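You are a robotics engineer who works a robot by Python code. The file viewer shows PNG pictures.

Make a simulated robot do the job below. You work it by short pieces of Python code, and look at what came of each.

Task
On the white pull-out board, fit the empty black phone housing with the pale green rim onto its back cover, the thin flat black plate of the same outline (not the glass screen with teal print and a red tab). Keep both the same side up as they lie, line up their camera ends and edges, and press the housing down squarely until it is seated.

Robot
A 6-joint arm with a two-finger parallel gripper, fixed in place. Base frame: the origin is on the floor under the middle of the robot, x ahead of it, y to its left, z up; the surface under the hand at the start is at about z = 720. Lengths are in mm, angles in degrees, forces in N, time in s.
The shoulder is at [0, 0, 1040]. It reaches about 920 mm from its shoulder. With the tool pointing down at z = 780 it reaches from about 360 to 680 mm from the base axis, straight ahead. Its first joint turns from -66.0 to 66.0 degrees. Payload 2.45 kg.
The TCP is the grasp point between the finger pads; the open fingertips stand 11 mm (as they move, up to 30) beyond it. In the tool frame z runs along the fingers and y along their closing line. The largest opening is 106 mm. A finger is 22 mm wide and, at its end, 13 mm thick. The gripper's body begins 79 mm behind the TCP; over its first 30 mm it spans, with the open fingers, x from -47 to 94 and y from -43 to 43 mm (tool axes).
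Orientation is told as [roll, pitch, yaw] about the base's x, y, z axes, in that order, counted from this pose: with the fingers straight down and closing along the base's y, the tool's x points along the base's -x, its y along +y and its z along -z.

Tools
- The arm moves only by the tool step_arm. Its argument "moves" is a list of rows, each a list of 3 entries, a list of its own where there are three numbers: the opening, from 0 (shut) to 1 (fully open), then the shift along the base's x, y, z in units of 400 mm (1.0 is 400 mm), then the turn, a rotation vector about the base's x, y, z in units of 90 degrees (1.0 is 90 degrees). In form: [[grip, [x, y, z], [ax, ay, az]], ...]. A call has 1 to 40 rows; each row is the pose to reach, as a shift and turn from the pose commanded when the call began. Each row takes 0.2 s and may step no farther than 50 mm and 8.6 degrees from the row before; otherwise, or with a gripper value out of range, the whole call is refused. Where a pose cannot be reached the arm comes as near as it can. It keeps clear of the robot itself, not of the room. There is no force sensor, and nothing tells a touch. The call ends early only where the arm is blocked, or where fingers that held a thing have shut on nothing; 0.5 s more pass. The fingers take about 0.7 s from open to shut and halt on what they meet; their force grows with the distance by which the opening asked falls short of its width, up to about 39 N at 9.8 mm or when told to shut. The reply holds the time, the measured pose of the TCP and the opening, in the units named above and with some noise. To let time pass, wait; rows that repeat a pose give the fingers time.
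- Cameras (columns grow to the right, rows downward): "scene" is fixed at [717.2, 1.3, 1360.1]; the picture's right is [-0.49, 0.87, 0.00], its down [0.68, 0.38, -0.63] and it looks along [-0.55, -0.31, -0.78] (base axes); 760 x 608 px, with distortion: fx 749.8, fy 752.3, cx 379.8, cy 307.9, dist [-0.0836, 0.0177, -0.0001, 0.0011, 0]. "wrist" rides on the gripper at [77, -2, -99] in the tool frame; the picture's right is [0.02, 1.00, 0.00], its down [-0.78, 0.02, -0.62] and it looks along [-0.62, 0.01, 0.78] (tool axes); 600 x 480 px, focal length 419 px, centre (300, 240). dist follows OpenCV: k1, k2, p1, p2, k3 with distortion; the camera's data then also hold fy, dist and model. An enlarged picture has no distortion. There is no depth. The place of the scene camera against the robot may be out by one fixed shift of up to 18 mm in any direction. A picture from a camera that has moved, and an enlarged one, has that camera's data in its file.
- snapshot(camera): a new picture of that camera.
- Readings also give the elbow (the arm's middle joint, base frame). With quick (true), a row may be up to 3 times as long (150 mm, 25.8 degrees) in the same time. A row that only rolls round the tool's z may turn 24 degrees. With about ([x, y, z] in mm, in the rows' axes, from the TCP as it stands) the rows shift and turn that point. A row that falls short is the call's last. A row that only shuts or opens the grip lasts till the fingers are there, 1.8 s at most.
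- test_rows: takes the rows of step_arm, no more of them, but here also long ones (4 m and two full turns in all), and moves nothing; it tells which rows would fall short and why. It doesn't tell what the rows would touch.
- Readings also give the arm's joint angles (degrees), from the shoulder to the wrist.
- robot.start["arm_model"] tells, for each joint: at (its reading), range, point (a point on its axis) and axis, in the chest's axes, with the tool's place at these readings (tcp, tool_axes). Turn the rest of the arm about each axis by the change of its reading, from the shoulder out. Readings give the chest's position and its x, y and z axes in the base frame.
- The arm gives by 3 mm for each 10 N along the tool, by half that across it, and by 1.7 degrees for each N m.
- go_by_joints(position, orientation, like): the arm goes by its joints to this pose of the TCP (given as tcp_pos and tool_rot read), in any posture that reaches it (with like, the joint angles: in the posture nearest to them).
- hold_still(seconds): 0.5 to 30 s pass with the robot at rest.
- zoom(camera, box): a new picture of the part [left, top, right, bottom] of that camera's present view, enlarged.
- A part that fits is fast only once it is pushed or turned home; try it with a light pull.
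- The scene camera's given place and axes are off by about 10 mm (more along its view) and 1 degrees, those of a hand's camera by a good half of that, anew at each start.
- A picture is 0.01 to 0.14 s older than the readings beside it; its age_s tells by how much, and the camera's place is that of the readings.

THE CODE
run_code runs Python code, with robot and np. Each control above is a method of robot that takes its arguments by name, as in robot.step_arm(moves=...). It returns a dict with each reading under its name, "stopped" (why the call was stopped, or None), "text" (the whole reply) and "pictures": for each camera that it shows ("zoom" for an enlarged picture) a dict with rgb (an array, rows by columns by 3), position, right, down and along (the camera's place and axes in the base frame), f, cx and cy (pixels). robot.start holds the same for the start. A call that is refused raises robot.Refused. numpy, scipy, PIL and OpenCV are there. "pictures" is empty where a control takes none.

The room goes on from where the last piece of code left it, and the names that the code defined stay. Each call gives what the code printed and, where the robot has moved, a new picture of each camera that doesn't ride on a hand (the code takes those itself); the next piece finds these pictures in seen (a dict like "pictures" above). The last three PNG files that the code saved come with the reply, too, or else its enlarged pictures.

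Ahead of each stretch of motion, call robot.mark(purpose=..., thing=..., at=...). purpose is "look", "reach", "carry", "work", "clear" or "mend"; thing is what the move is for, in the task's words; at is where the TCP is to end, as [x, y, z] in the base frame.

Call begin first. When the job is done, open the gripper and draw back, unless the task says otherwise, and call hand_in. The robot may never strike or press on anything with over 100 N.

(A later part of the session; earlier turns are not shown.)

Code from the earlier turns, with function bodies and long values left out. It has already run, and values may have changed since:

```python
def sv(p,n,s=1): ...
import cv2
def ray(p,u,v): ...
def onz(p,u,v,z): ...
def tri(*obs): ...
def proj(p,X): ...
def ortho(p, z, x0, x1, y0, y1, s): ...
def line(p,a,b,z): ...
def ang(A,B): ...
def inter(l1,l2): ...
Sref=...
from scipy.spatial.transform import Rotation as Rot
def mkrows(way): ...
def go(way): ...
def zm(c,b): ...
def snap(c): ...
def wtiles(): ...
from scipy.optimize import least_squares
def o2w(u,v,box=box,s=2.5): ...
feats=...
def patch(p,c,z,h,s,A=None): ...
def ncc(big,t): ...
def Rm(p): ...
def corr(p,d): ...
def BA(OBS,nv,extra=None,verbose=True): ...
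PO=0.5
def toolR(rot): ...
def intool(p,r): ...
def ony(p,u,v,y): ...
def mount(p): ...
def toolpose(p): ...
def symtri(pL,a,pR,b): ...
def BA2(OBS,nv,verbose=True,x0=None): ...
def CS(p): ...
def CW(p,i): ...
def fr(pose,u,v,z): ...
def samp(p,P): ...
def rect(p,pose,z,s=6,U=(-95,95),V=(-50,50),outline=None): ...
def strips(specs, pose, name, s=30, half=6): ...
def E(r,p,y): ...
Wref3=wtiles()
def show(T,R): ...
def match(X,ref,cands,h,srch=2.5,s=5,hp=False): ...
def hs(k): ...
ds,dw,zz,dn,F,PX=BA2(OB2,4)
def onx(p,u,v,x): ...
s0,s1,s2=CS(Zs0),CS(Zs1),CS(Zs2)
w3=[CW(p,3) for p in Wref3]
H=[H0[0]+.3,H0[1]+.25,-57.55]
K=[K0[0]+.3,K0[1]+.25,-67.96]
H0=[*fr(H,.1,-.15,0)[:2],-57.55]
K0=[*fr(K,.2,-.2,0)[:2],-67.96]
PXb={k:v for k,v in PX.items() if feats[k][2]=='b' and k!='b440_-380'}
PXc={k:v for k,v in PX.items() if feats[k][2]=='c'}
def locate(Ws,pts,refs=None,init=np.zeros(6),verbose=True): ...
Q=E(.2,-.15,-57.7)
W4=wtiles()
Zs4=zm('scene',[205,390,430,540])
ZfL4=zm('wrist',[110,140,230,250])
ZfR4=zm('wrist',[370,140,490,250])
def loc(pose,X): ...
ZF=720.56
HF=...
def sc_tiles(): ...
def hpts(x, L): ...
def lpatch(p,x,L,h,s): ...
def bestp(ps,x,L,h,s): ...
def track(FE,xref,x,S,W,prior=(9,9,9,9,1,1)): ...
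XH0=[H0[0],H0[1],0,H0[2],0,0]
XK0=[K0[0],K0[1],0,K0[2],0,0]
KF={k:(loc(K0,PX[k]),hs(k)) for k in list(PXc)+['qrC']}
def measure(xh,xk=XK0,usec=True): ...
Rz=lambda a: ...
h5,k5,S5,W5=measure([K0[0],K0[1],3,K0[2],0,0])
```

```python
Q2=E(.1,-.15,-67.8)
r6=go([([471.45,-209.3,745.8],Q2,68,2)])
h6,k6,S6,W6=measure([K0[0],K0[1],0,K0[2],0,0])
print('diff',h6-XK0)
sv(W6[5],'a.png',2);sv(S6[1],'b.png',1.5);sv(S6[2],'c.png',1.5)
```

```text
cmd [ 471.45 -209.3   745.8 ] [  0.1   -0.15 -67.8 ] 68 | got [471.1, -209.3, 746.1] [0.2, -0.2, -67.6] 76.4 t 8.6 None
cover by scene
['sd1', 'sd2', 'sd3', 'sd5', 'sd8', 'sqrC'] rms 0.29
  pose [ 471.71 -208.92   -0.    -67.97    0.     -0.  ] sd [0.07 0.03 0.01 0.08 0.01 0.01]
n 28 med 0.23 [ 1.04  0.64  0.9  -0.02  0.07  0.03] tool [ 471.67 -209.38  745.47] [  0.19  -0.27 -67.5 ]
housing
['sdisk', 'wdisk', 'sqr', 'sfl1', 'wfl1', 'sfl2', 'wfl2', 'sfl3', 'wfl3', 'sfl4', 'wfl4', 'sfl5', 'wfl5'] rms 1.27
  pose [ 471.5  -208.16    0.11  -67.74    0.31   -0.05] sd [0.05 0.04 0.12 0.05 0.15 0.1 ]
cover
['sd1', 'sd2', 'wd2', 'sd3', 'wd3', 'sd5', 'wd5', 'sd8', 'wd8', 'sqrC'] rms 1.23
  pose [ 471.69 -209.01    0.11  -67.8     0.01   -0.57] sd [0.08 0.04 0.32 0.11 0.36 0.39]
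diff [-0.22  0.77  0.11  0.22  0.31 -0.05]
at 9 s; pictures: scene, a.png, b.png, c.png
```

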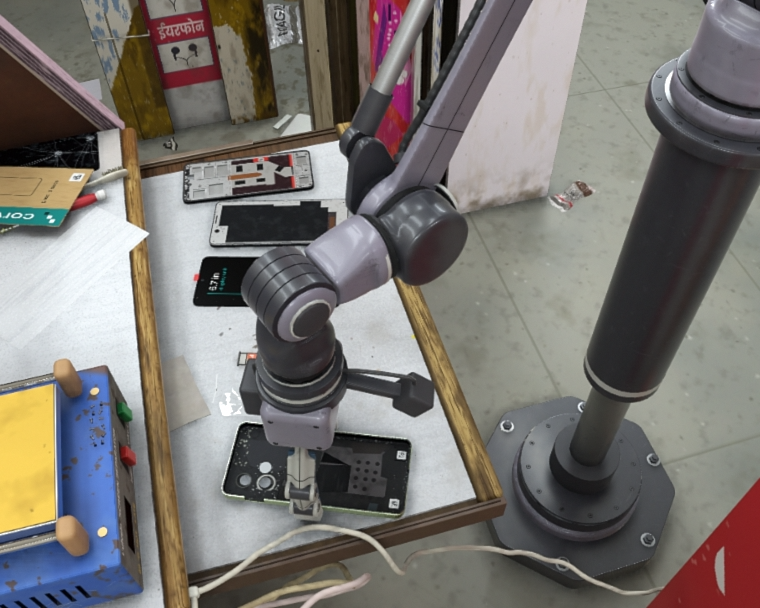

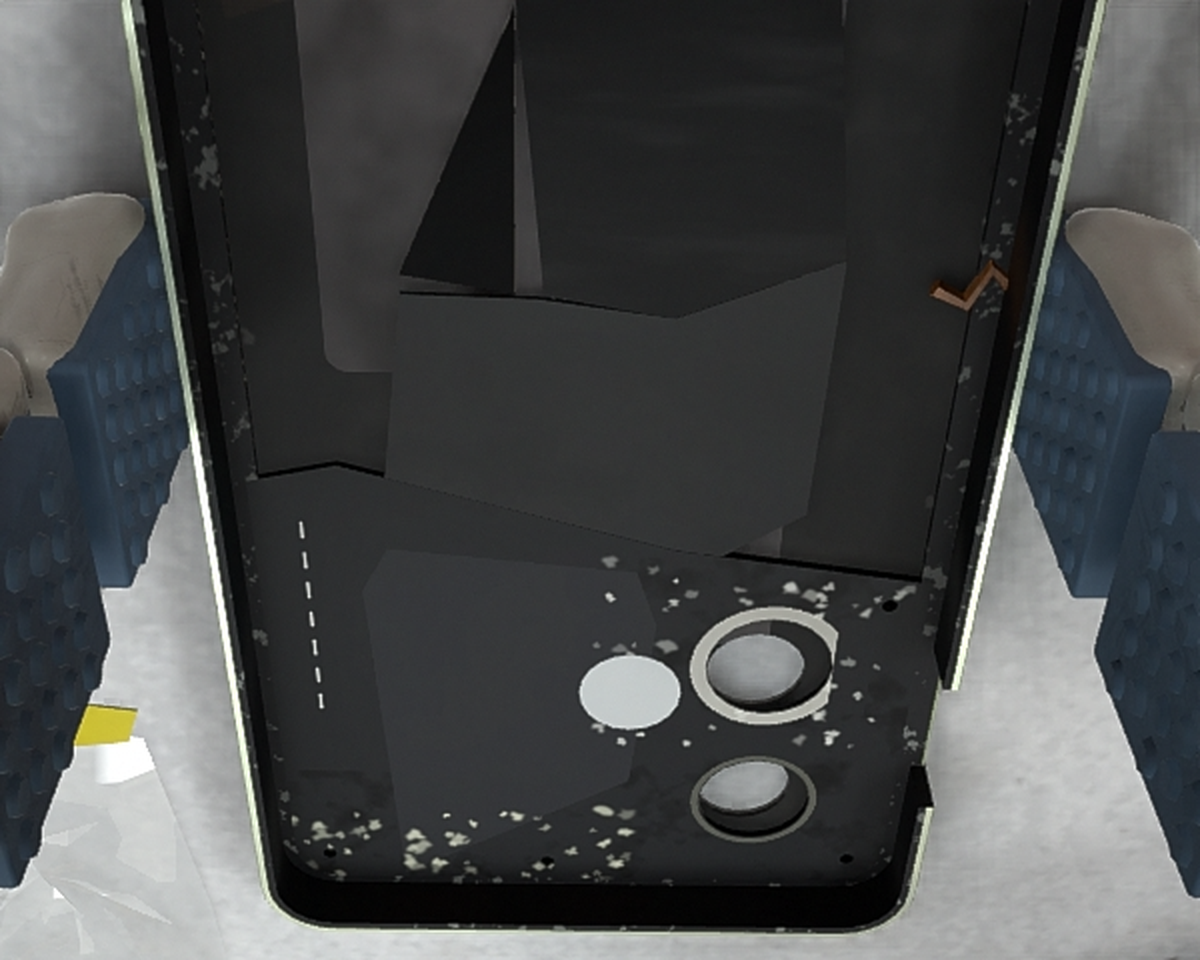

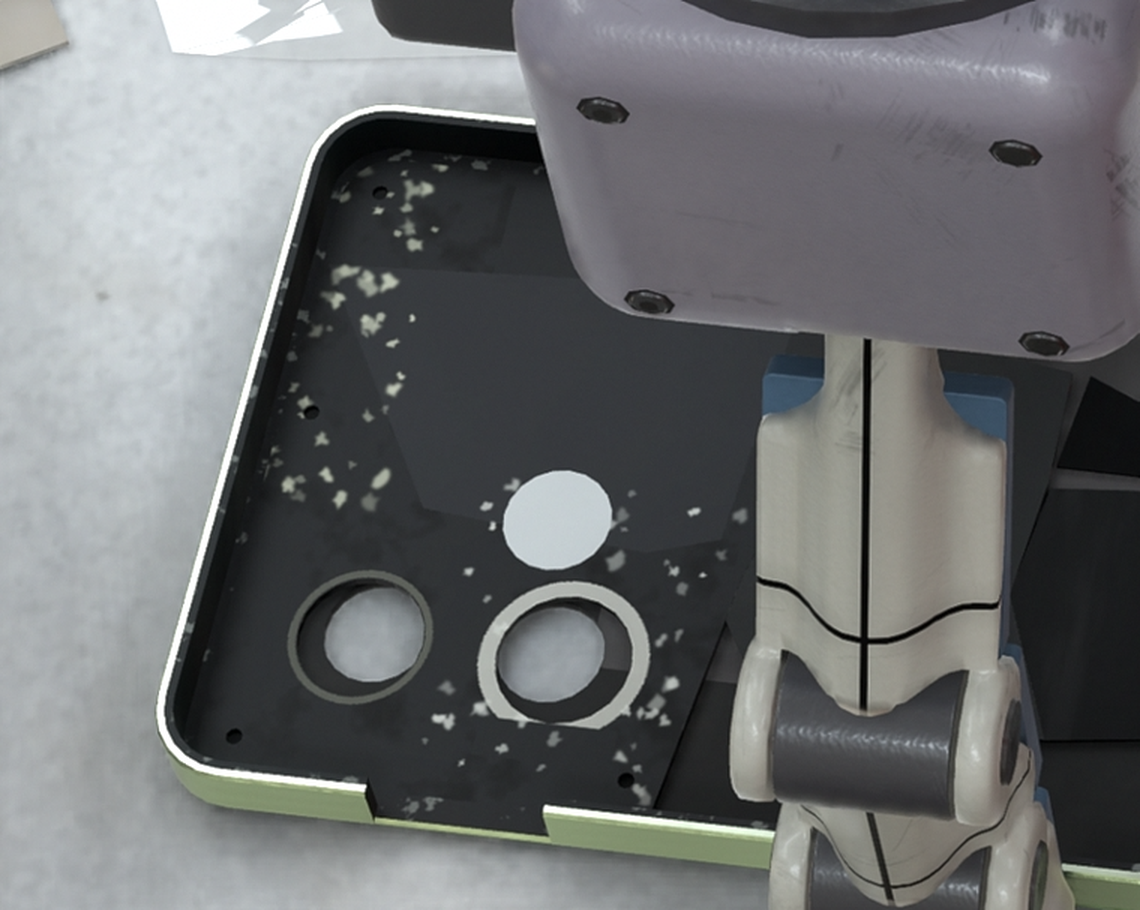

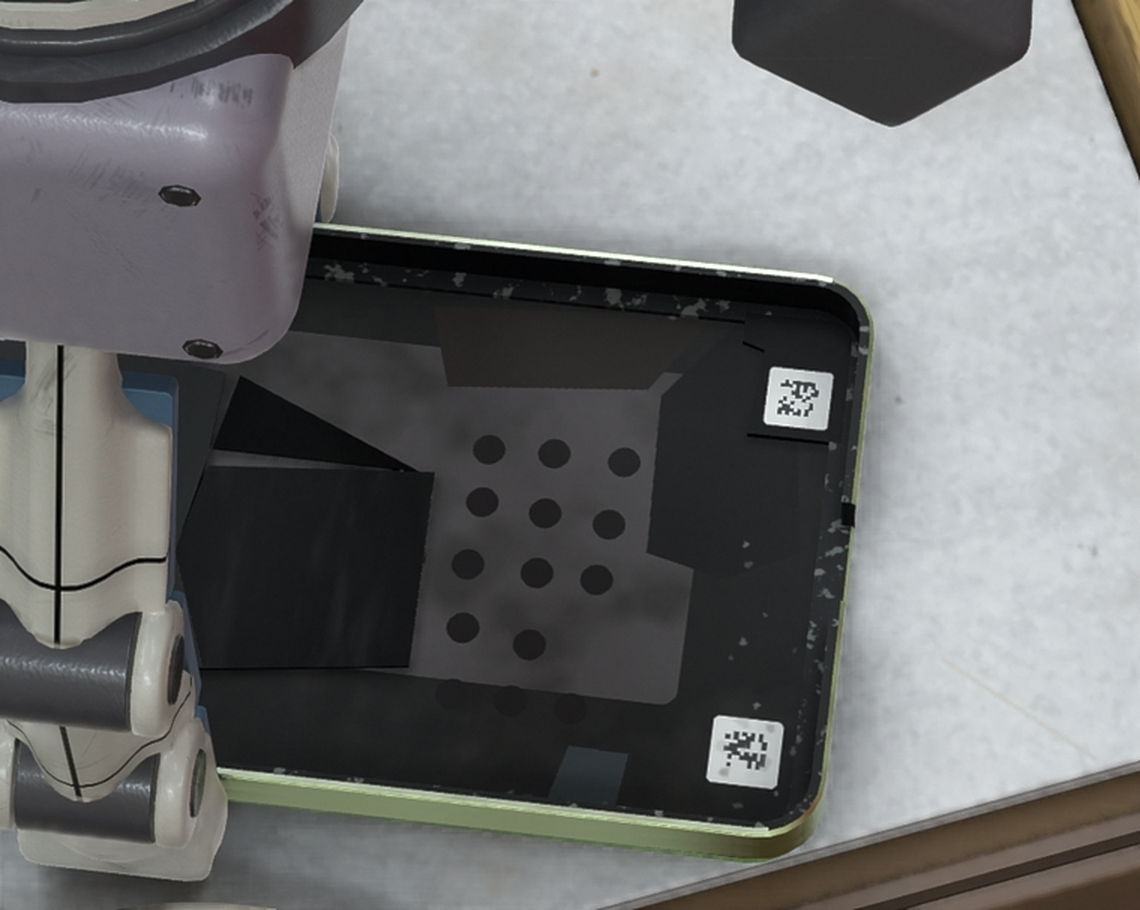

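```python
Q3=E(.05,-.15,-68.0)
r7=go([([471.6,-209.95,745.9],Q3,68,1)])
h7,k7,S7,W7=measure([K0[0],K0[1],0,K0[2],0,0])
print('diff',h7-XK0)
zt=727.1
strips([(S7[0],zt,'v',-38,(-70,-15),'s0'),(S7[0],zt,'v',38,(-70,-15),'s0'),(S7[2],zt,'u',-82,(-28,28),'s2'),(S7[1],zt,'u',82,(-28,28),'s1'),
(W7[5],zt,'v',-38,(-25,70),'w'),(W7[5],zt,'v',38,(-25,70),'w'),(S7[0],zt,'v',38,(25,72),'s0'),(W7[5],zt,'u',82,(-28,28),'w')],K0,'a.png')
sv(S7[0],'b.png',1.5)
```

```text
cmd [ 471.6  -209.95  745.9 ] [  0.05  -0.15 -68.  ] 68 | got [471.8, -209.0, 744.8] [0.0, -0.2, -67.8] 76.4 t 9.2 None
cover by scene
['sd1', 'sd2', 'sd3', 'sd5', 'sd8', 'sqrC'] rms 0.27
  pose [ 471.78 -208.95   -0.    -67.98    0.     -0.  ] sd [0.07 0.03 0.01 0.08 0.01 0.01]
n 23 med 0.22 [ 0.   -0.45  1.3   0.    0.01 -0.09] tool [ 472.07 -209.95  745.36] [ -0.05  -0.27 -67.92]
housing
['sdisk', 'wdisk', 'sqr', 'sfl1', 'wfl1', 'sfl2', 'wfl2', 'sfl3', 'wfl3', 'sfl4', 'wfl4', 'sfl5', 'wfl5'] rms 1.24
  pose [ 471.82 -208.79   -0.    -68.18    0.04   -0.03] sd [0.05 0.04 0.12 0.05 0.15 0.1 ]
cover
['sd1', 'sd2', 'wd2', 'sd3', 'wd3', 'sd5', 'wd5', 'sd8', 'wd8', 'sqrC'] rms 1.18
  pose [ 471.71 -209.07   -0.03  -67.82   -0.02   -0.53] sd [0.08 0.04 0.32 0.11 0.36 0.39]
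diff [ 0.11  0.13 -0.   -0.22  0.04 -0.03]
at 9 s; pictures: scene, a.png, b.png
```

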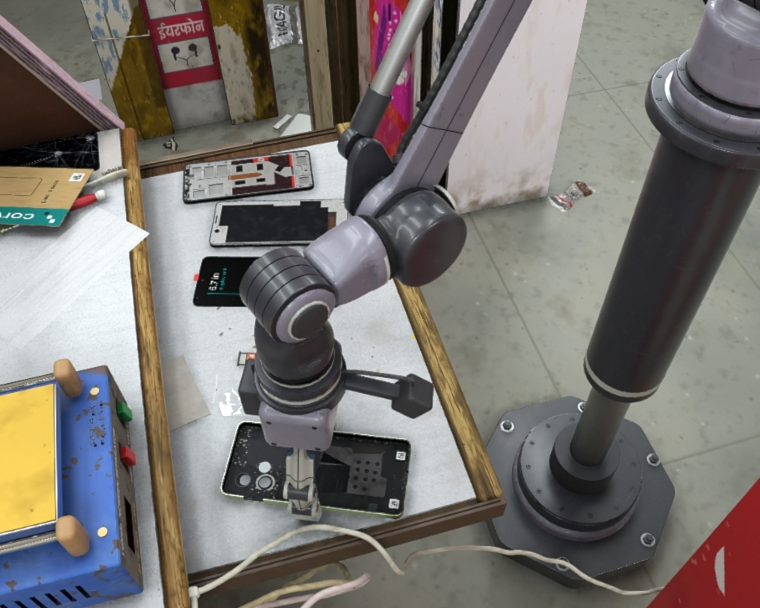

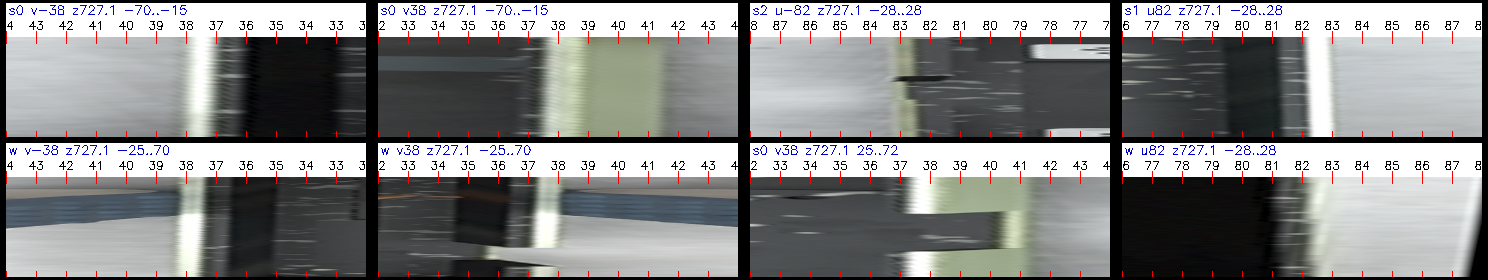

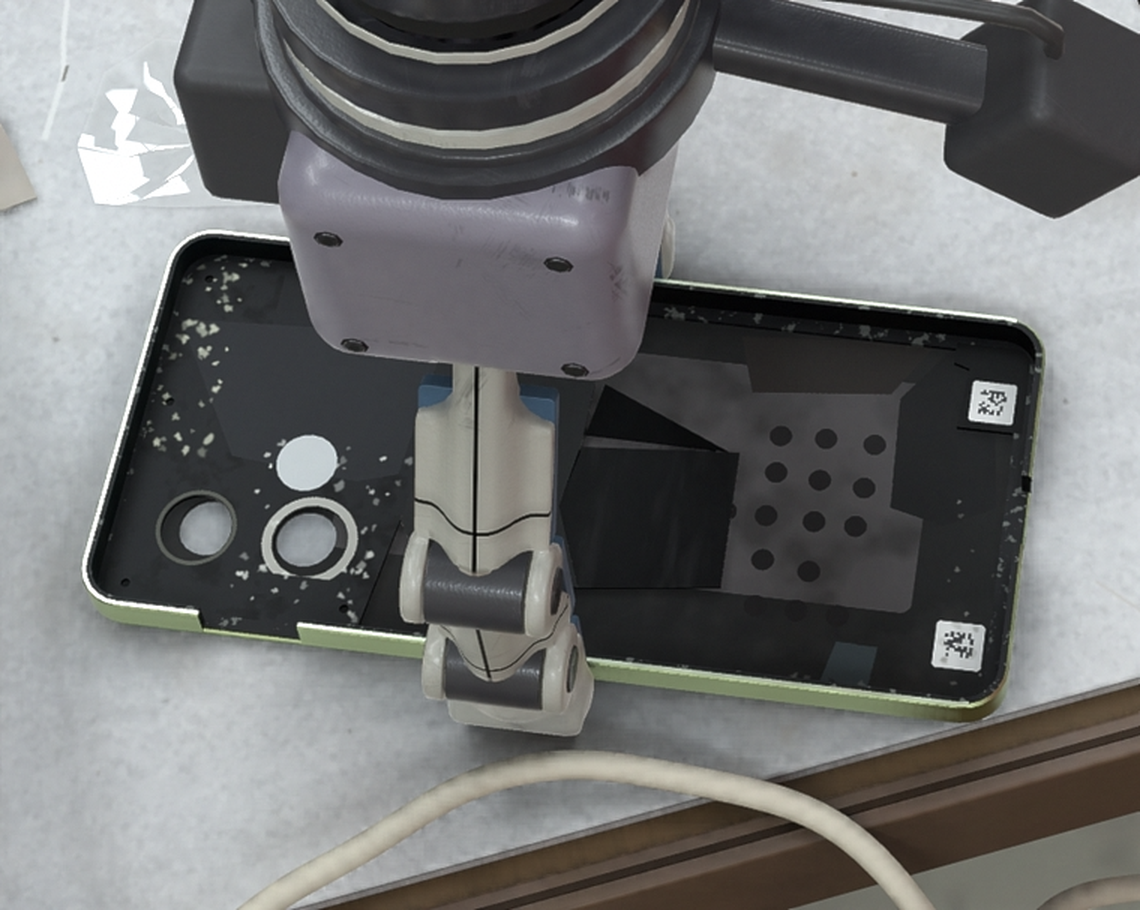

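```python
robot.mark(purpose='work',thing='press the phone housing down onto its back cover',at=[471.8,-209.9,744.5])
r8=go([([471.6,-209.95,744],Q3,64,1),([471.6,-209.95,737],Q3,64,4),([471.6,-209.95,737],Q3,64,2)])
h8,k8,S8,W8=measure([K0[0],K0[1],0,K0[2],0,0])
print('diff',h8-XK0)
sv(W8[0],'a.png',2);sv(S8[0],'b.png',1.5)
```

```text
cmd [ 471.6  -209.95  737.  ] [  0.05  -0.15 -68.  ] 64 | got [471.8, -209.0, 744.4] [0.0, -0.1, -67.8] 76.4 t 10.6 None
cover by scene
['sd1', 'sd2', 'sd3', 'sd5', 'sd8', 'sqrC'] rms 0.35
  pose [ 471.89 -208.86   -0.    -67.97    0.      0.  ] sd [0.07 0.04 0.01 0.08 0.01 0.01]
n 23 med 0.21 [ 0.01 -0.32  1.3   0.03  0.01 -0.07] tool [ 472.11 -210.03  744.97] [ -0.03  -0.21 -67.92]
housing
['sdisk', 'wdisk', 'sqr', 'sfl1', 'wfl1', 'sfl2', 'wfl2', 'sfl3', 'wfl3', 'sfl4', 'wfl4', 'sfl5', 'wfl5'] rms 1.25
  pose [ 471.84 -208.82   -0.36  -68.16    0.07   -0.02] sd [0.06 0.04 0.12 0.05 0.15 0.1 ]
cover
['sd1', 'sd2', 'wd2', 'sd3', 'wd3', 'sd5', 'wd5', 'sd8', 'wd8', 'sqrC'] rms 1.23
  pose [ 471.72 -209.05   -0.29  -67.81    0.04   -0.52] sd [0.08 0.04 0.32 0.11 0.36 0.39]
diff [ 0.12  0.11 -0.36 -0.2   0.07 -0.02]
at 11 s; pictures: scene, a.png, b.png
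```

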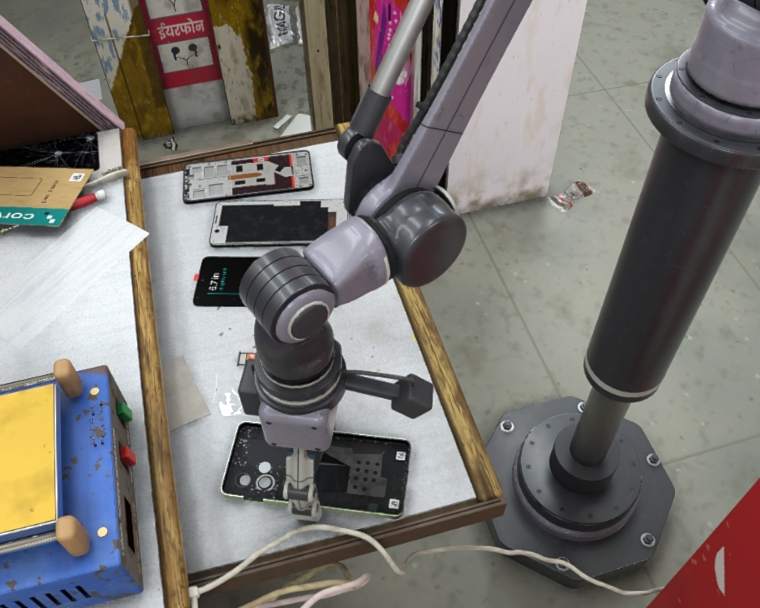

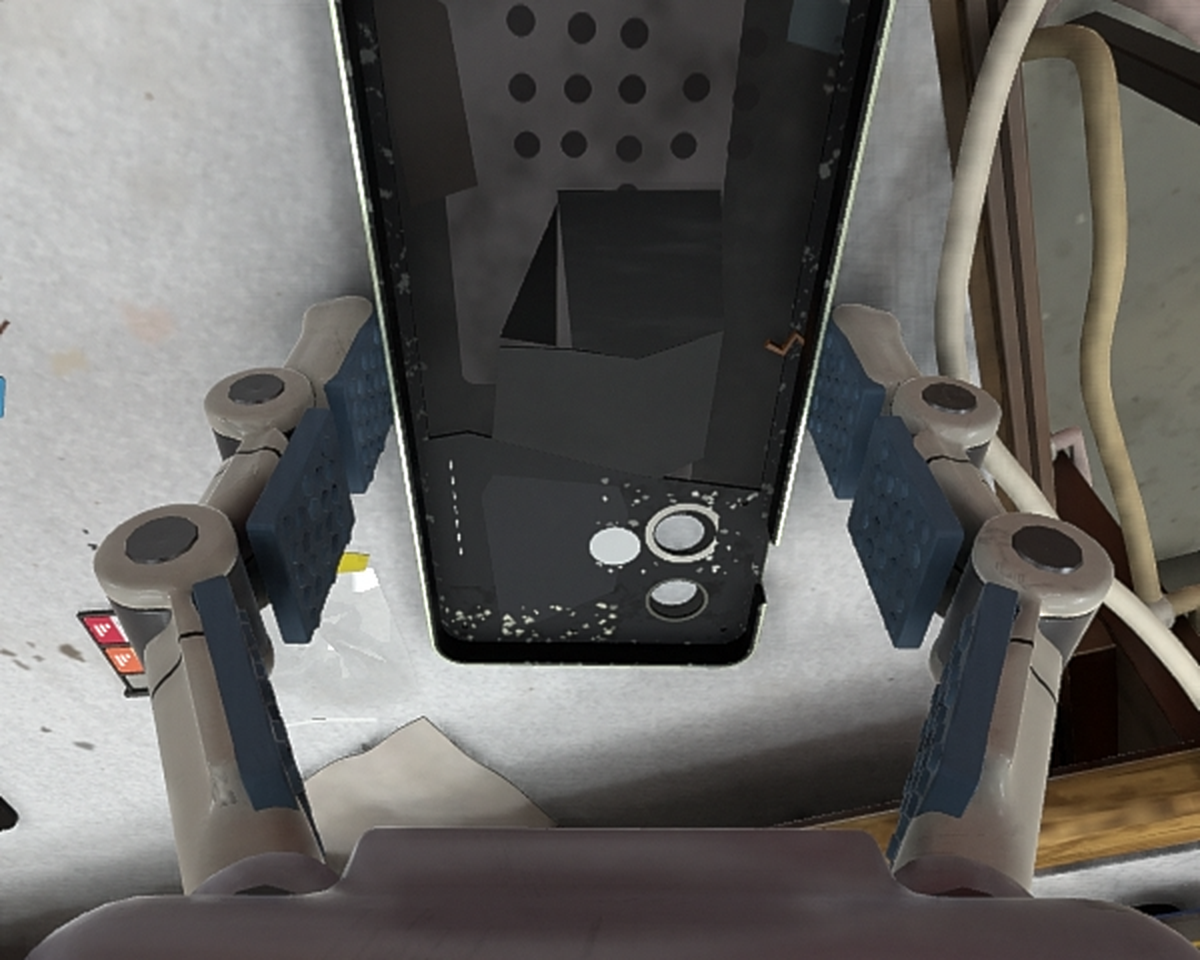

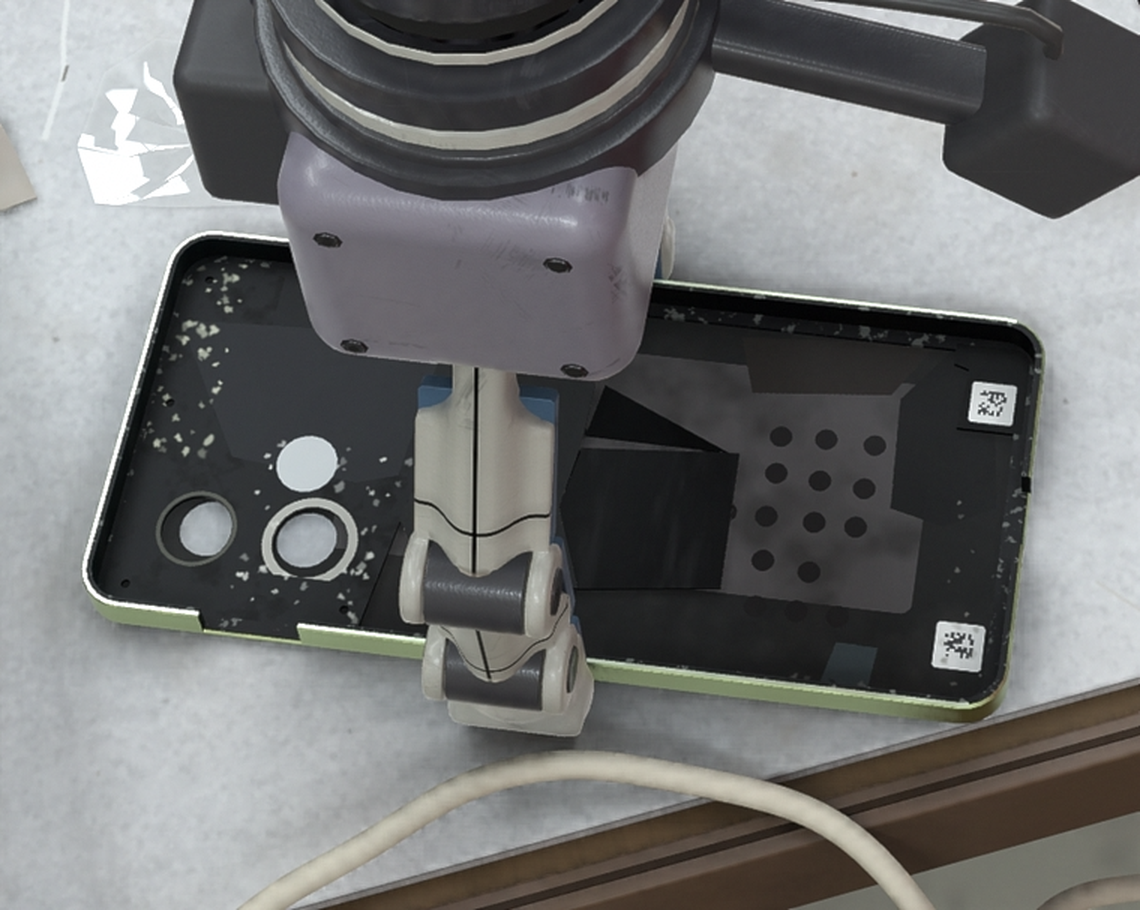

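```python
robot.mark(purpose='work',thing='light pull on the phone housing to check it is seated on the back cover',at=[471.8,-209.9,749.5])
r9=go([([471.6,-209.95,750],Q3,64,4)])
h9,k9,S9,W9=measure([K0[0],K0[1],4,K0[2],0,0],[K0[0],K0[1],2,K0[2],0,0],usec=False)
print('diff',h9-XK0,k9-XK0)
sv(W9[0],'a.png',2);sv(S9[0],'b.png',1.5)
```

```text
cmd [ 471.6  -209.95  750.  ] [  0.05  -0.15 -68.  ] 64 | got [471.1, -208.7, 747.6] [0.0, -0.2, -67.8] 76.4 t 11.7 None
cover by scene
['sd1', 'sd2', 'sd3', 'sd5', 'sd8', 'sqrC'] rms 0.32
  pose [ 471.28 -209.16    2.    -67.97   -0.     -0.  ] sd [0.07 0.04 0.01 0.08 0.01 0.01]
n 20 med 0.24 [ 0.6   1.47 -0.99  0.03 -0.02 -0.02] tool [ 472.02 -209.94  748.47] [ -0.02  -0.28 -67.9 ]
housing
['sdisk', 'wdisk', 'sqr', 'sfl1', 'wfl1', 'sfl2', 'wfl2', 'sfl3', 'wfl3', 'sfl4', 'wfl4', 'sfl5', 'wfl5'] rms 1.25
  pose [ 471.79 -208.76    3.11  -68.16    0.05   -0.05] sd [0.05 0.04 0.12 0.05 0.15 0.1 ]
cover
['sd1', 'sd2', 'wd2', 'sd3', 'wd3', 'sd5', 'wd5', 'sd8', 'wd8', 'sqrC'] rms 1.18
  pose [ 471.64 -209.      3.04  -67.81    0.01   -0.54] sd [0.08 0.04 0.32 0.11 0.36 0.39]
diff [ 0.07  0.16  3.11 -0.2   0.05 -0.05] [-0.08 -0.08  3.04  0.15  0.01 -0.54]
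at 12 s; pictures: scene, a.png, b.png
```

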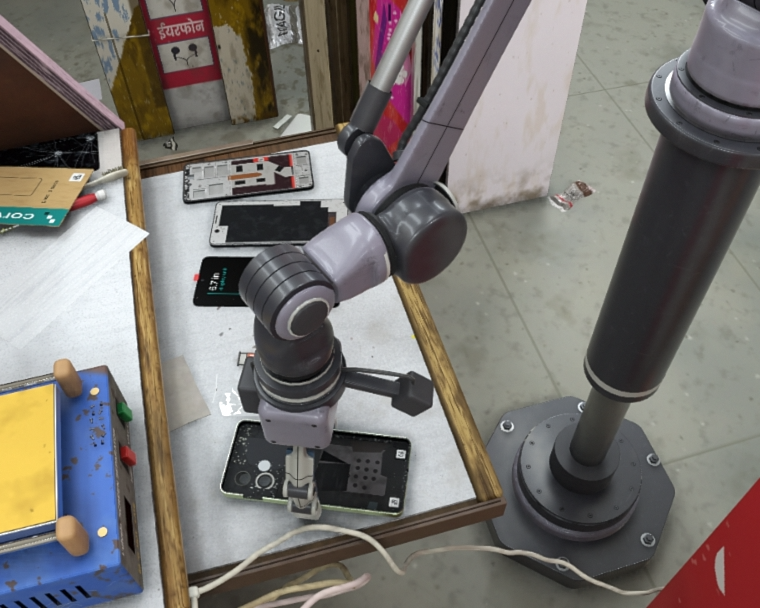

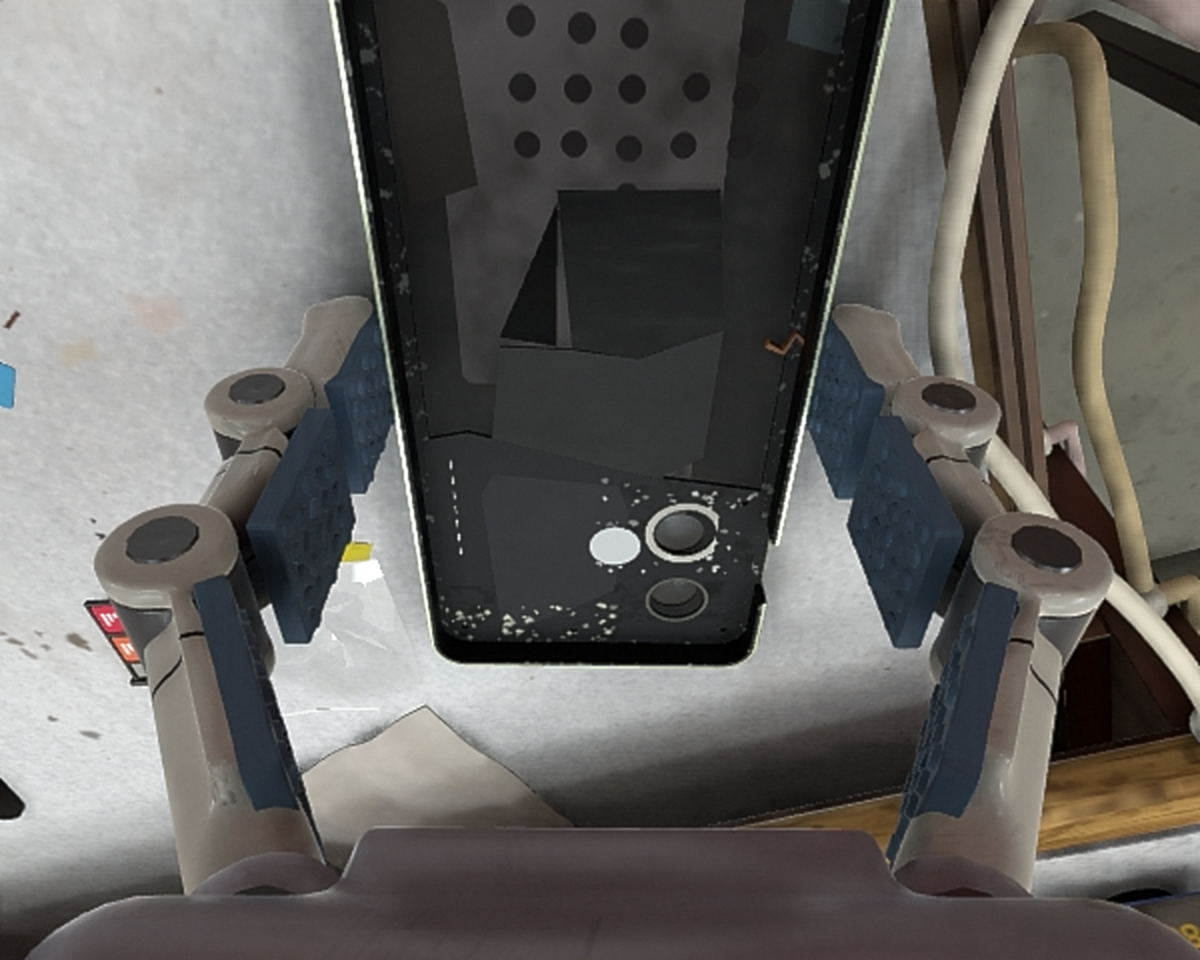

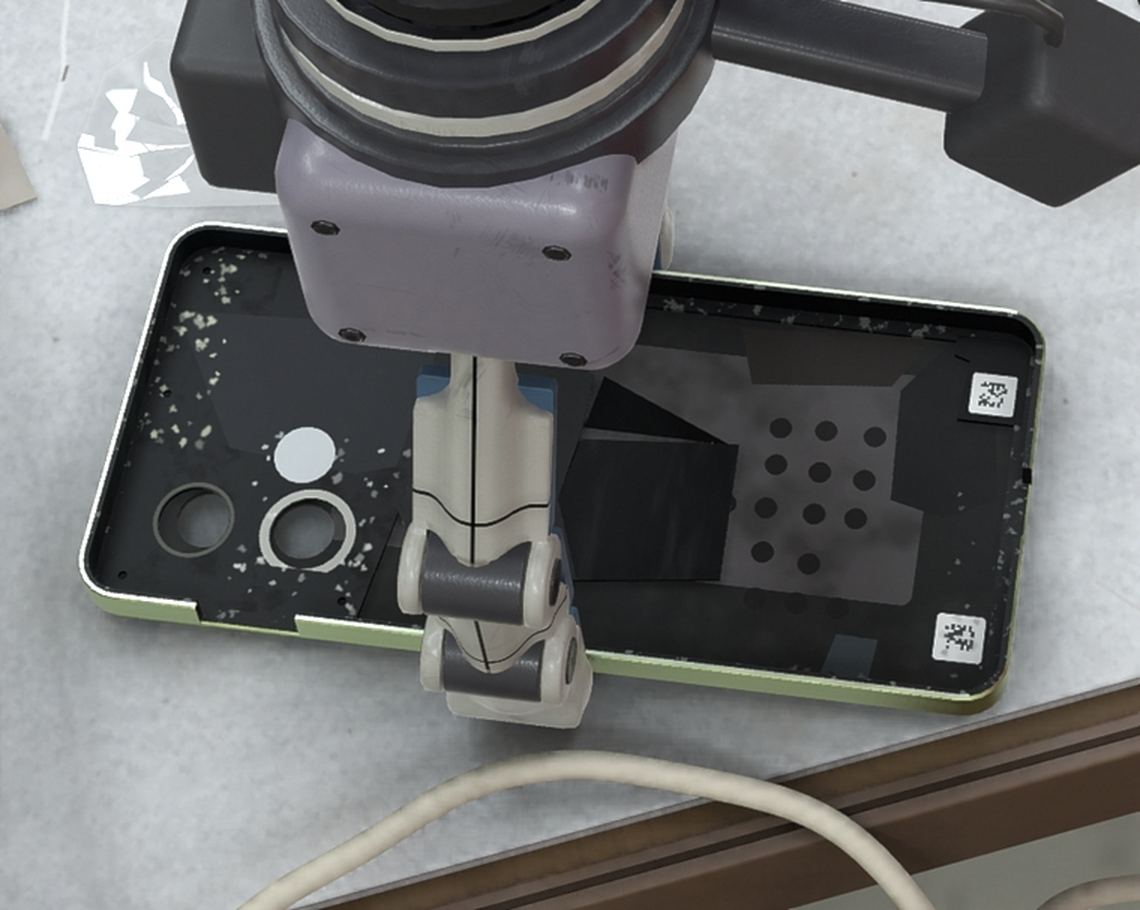

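```python
robot.mark(purpose='carry',thing='phone housing with its back cover, down on the white board',at=[471.8,-209.9,745.3])
r10=go([([471.6,-209.95,745.3],Q3,64,2)])
robot.mark(purpose='clear',thing='phone housing',at=[455,-205,850])
r11=go([([471.6,-209.95,745.3],Q3,85,1),([471.6,-209.95,765],Q3,85,2),([468,-209,800],Q3,90,2),([455,-205,850],Q3,106,3)])
Sf=[CS(p) for p in sc_tiles()];Wf=wtiles();df=locate(Wf,PXb);Wf=[corr(p,dw+df) for p in Wf]
hf=track(HF,XH0,XK0,Sf,Wf);kf=track(KF,XK0,XK0,Sf,None,prior=(9,9,.01,9,.01,.01));print(hf-kf)
sv(Wf[0],'a.png',2);sv(Sf[0],'b.png',1.5)
```

```text
cmd [ 471.6  -209.95  745.3 ] [  0.05  -0.15 -68.  ] 64 | got [471.0, -208.9, 745.7] [0.0, -0.2, -67.8] 76.4 t 12.4 None
cmd [ 455. -205.  850.] [  0.05  -0.15 -68.  ] 106 | got [456.1, -203.7, 850.3] [0.0, -0.2, -67.8] 105.9 t 14.6 None
n 65 med 0.1 [-0.51  0.74  0.81 -0.   -0.09 -0.01] tool [ 455.99 -203.91  849.27] [ -0.06  -0.25 -67.94]
['sdisk', 'wdisk', 'sqr', 'sfl1', 'wfl1', 'sfl2', 'wfl2', 'sfl3', 'wfl3', 'sfl4', 'wfl4', 'sfl5', 'wfl5'] rms 1.1
  pose [ 471.75 -208.8    -0.02  -68.17   -0.02   -0.02] sd [0.06 0.04 0.14 0.05 0.15 0.11]
['sd1', 'sd2', 'sd3', 'sd5', 'sd8', 'sqrC'] rms 0.19
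  pose [ 471.64 -208.92   -0.    -68.02    0.     -0.  ] sd [0.07 0.03 0.01 0.08 0.01 0.01]
[ 0.11  0.12 -0.02 -0.14 -0.02 -0.02]
at 15 s; pictures: scene, a.png, b.png
```

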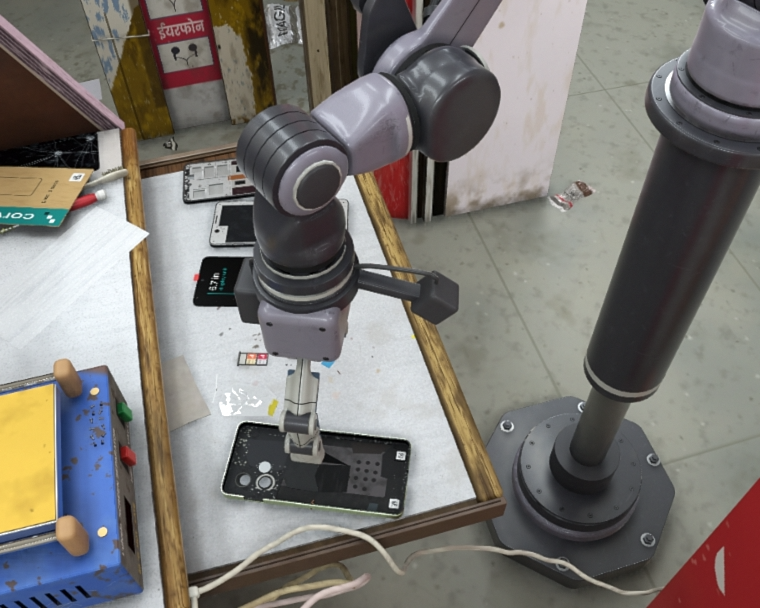

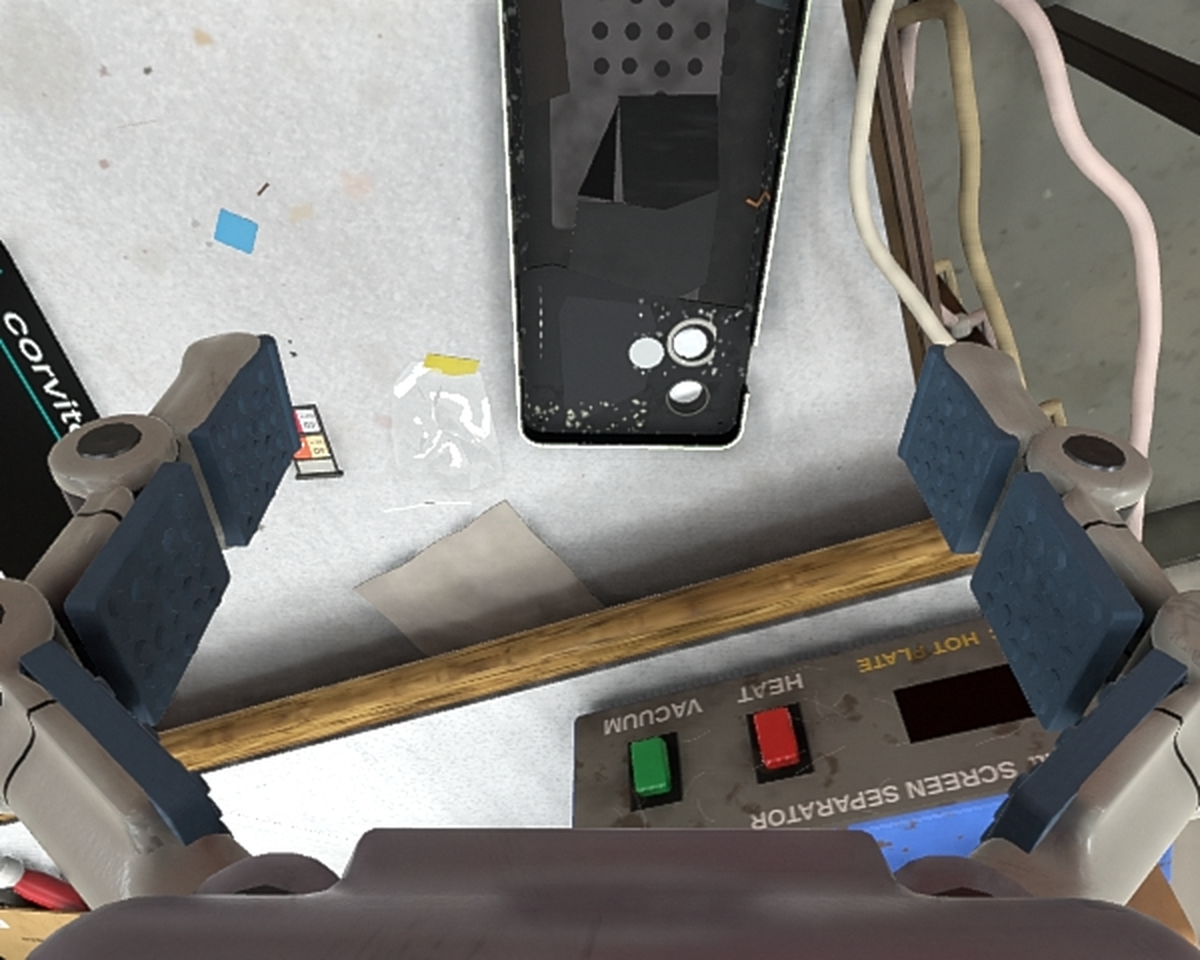

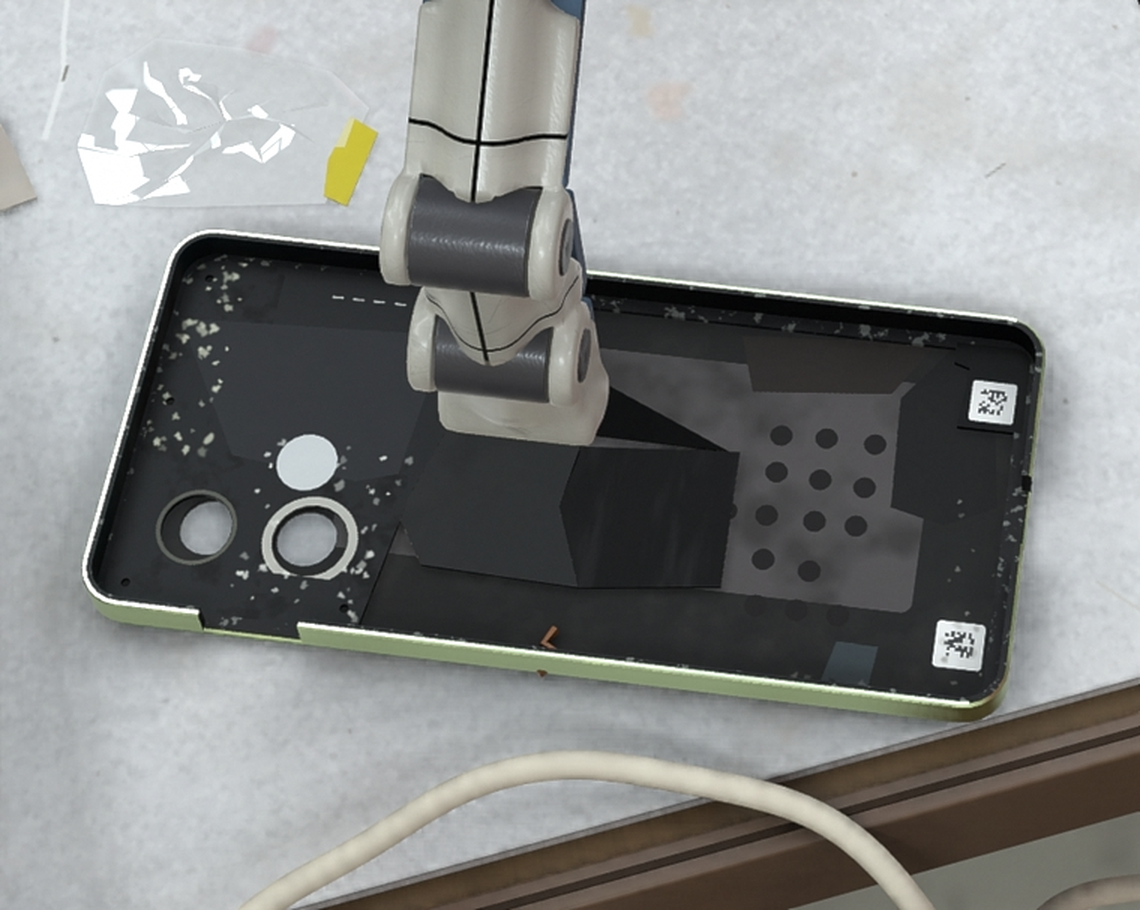

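Request:
hand_in()

```text
Handed in.
```

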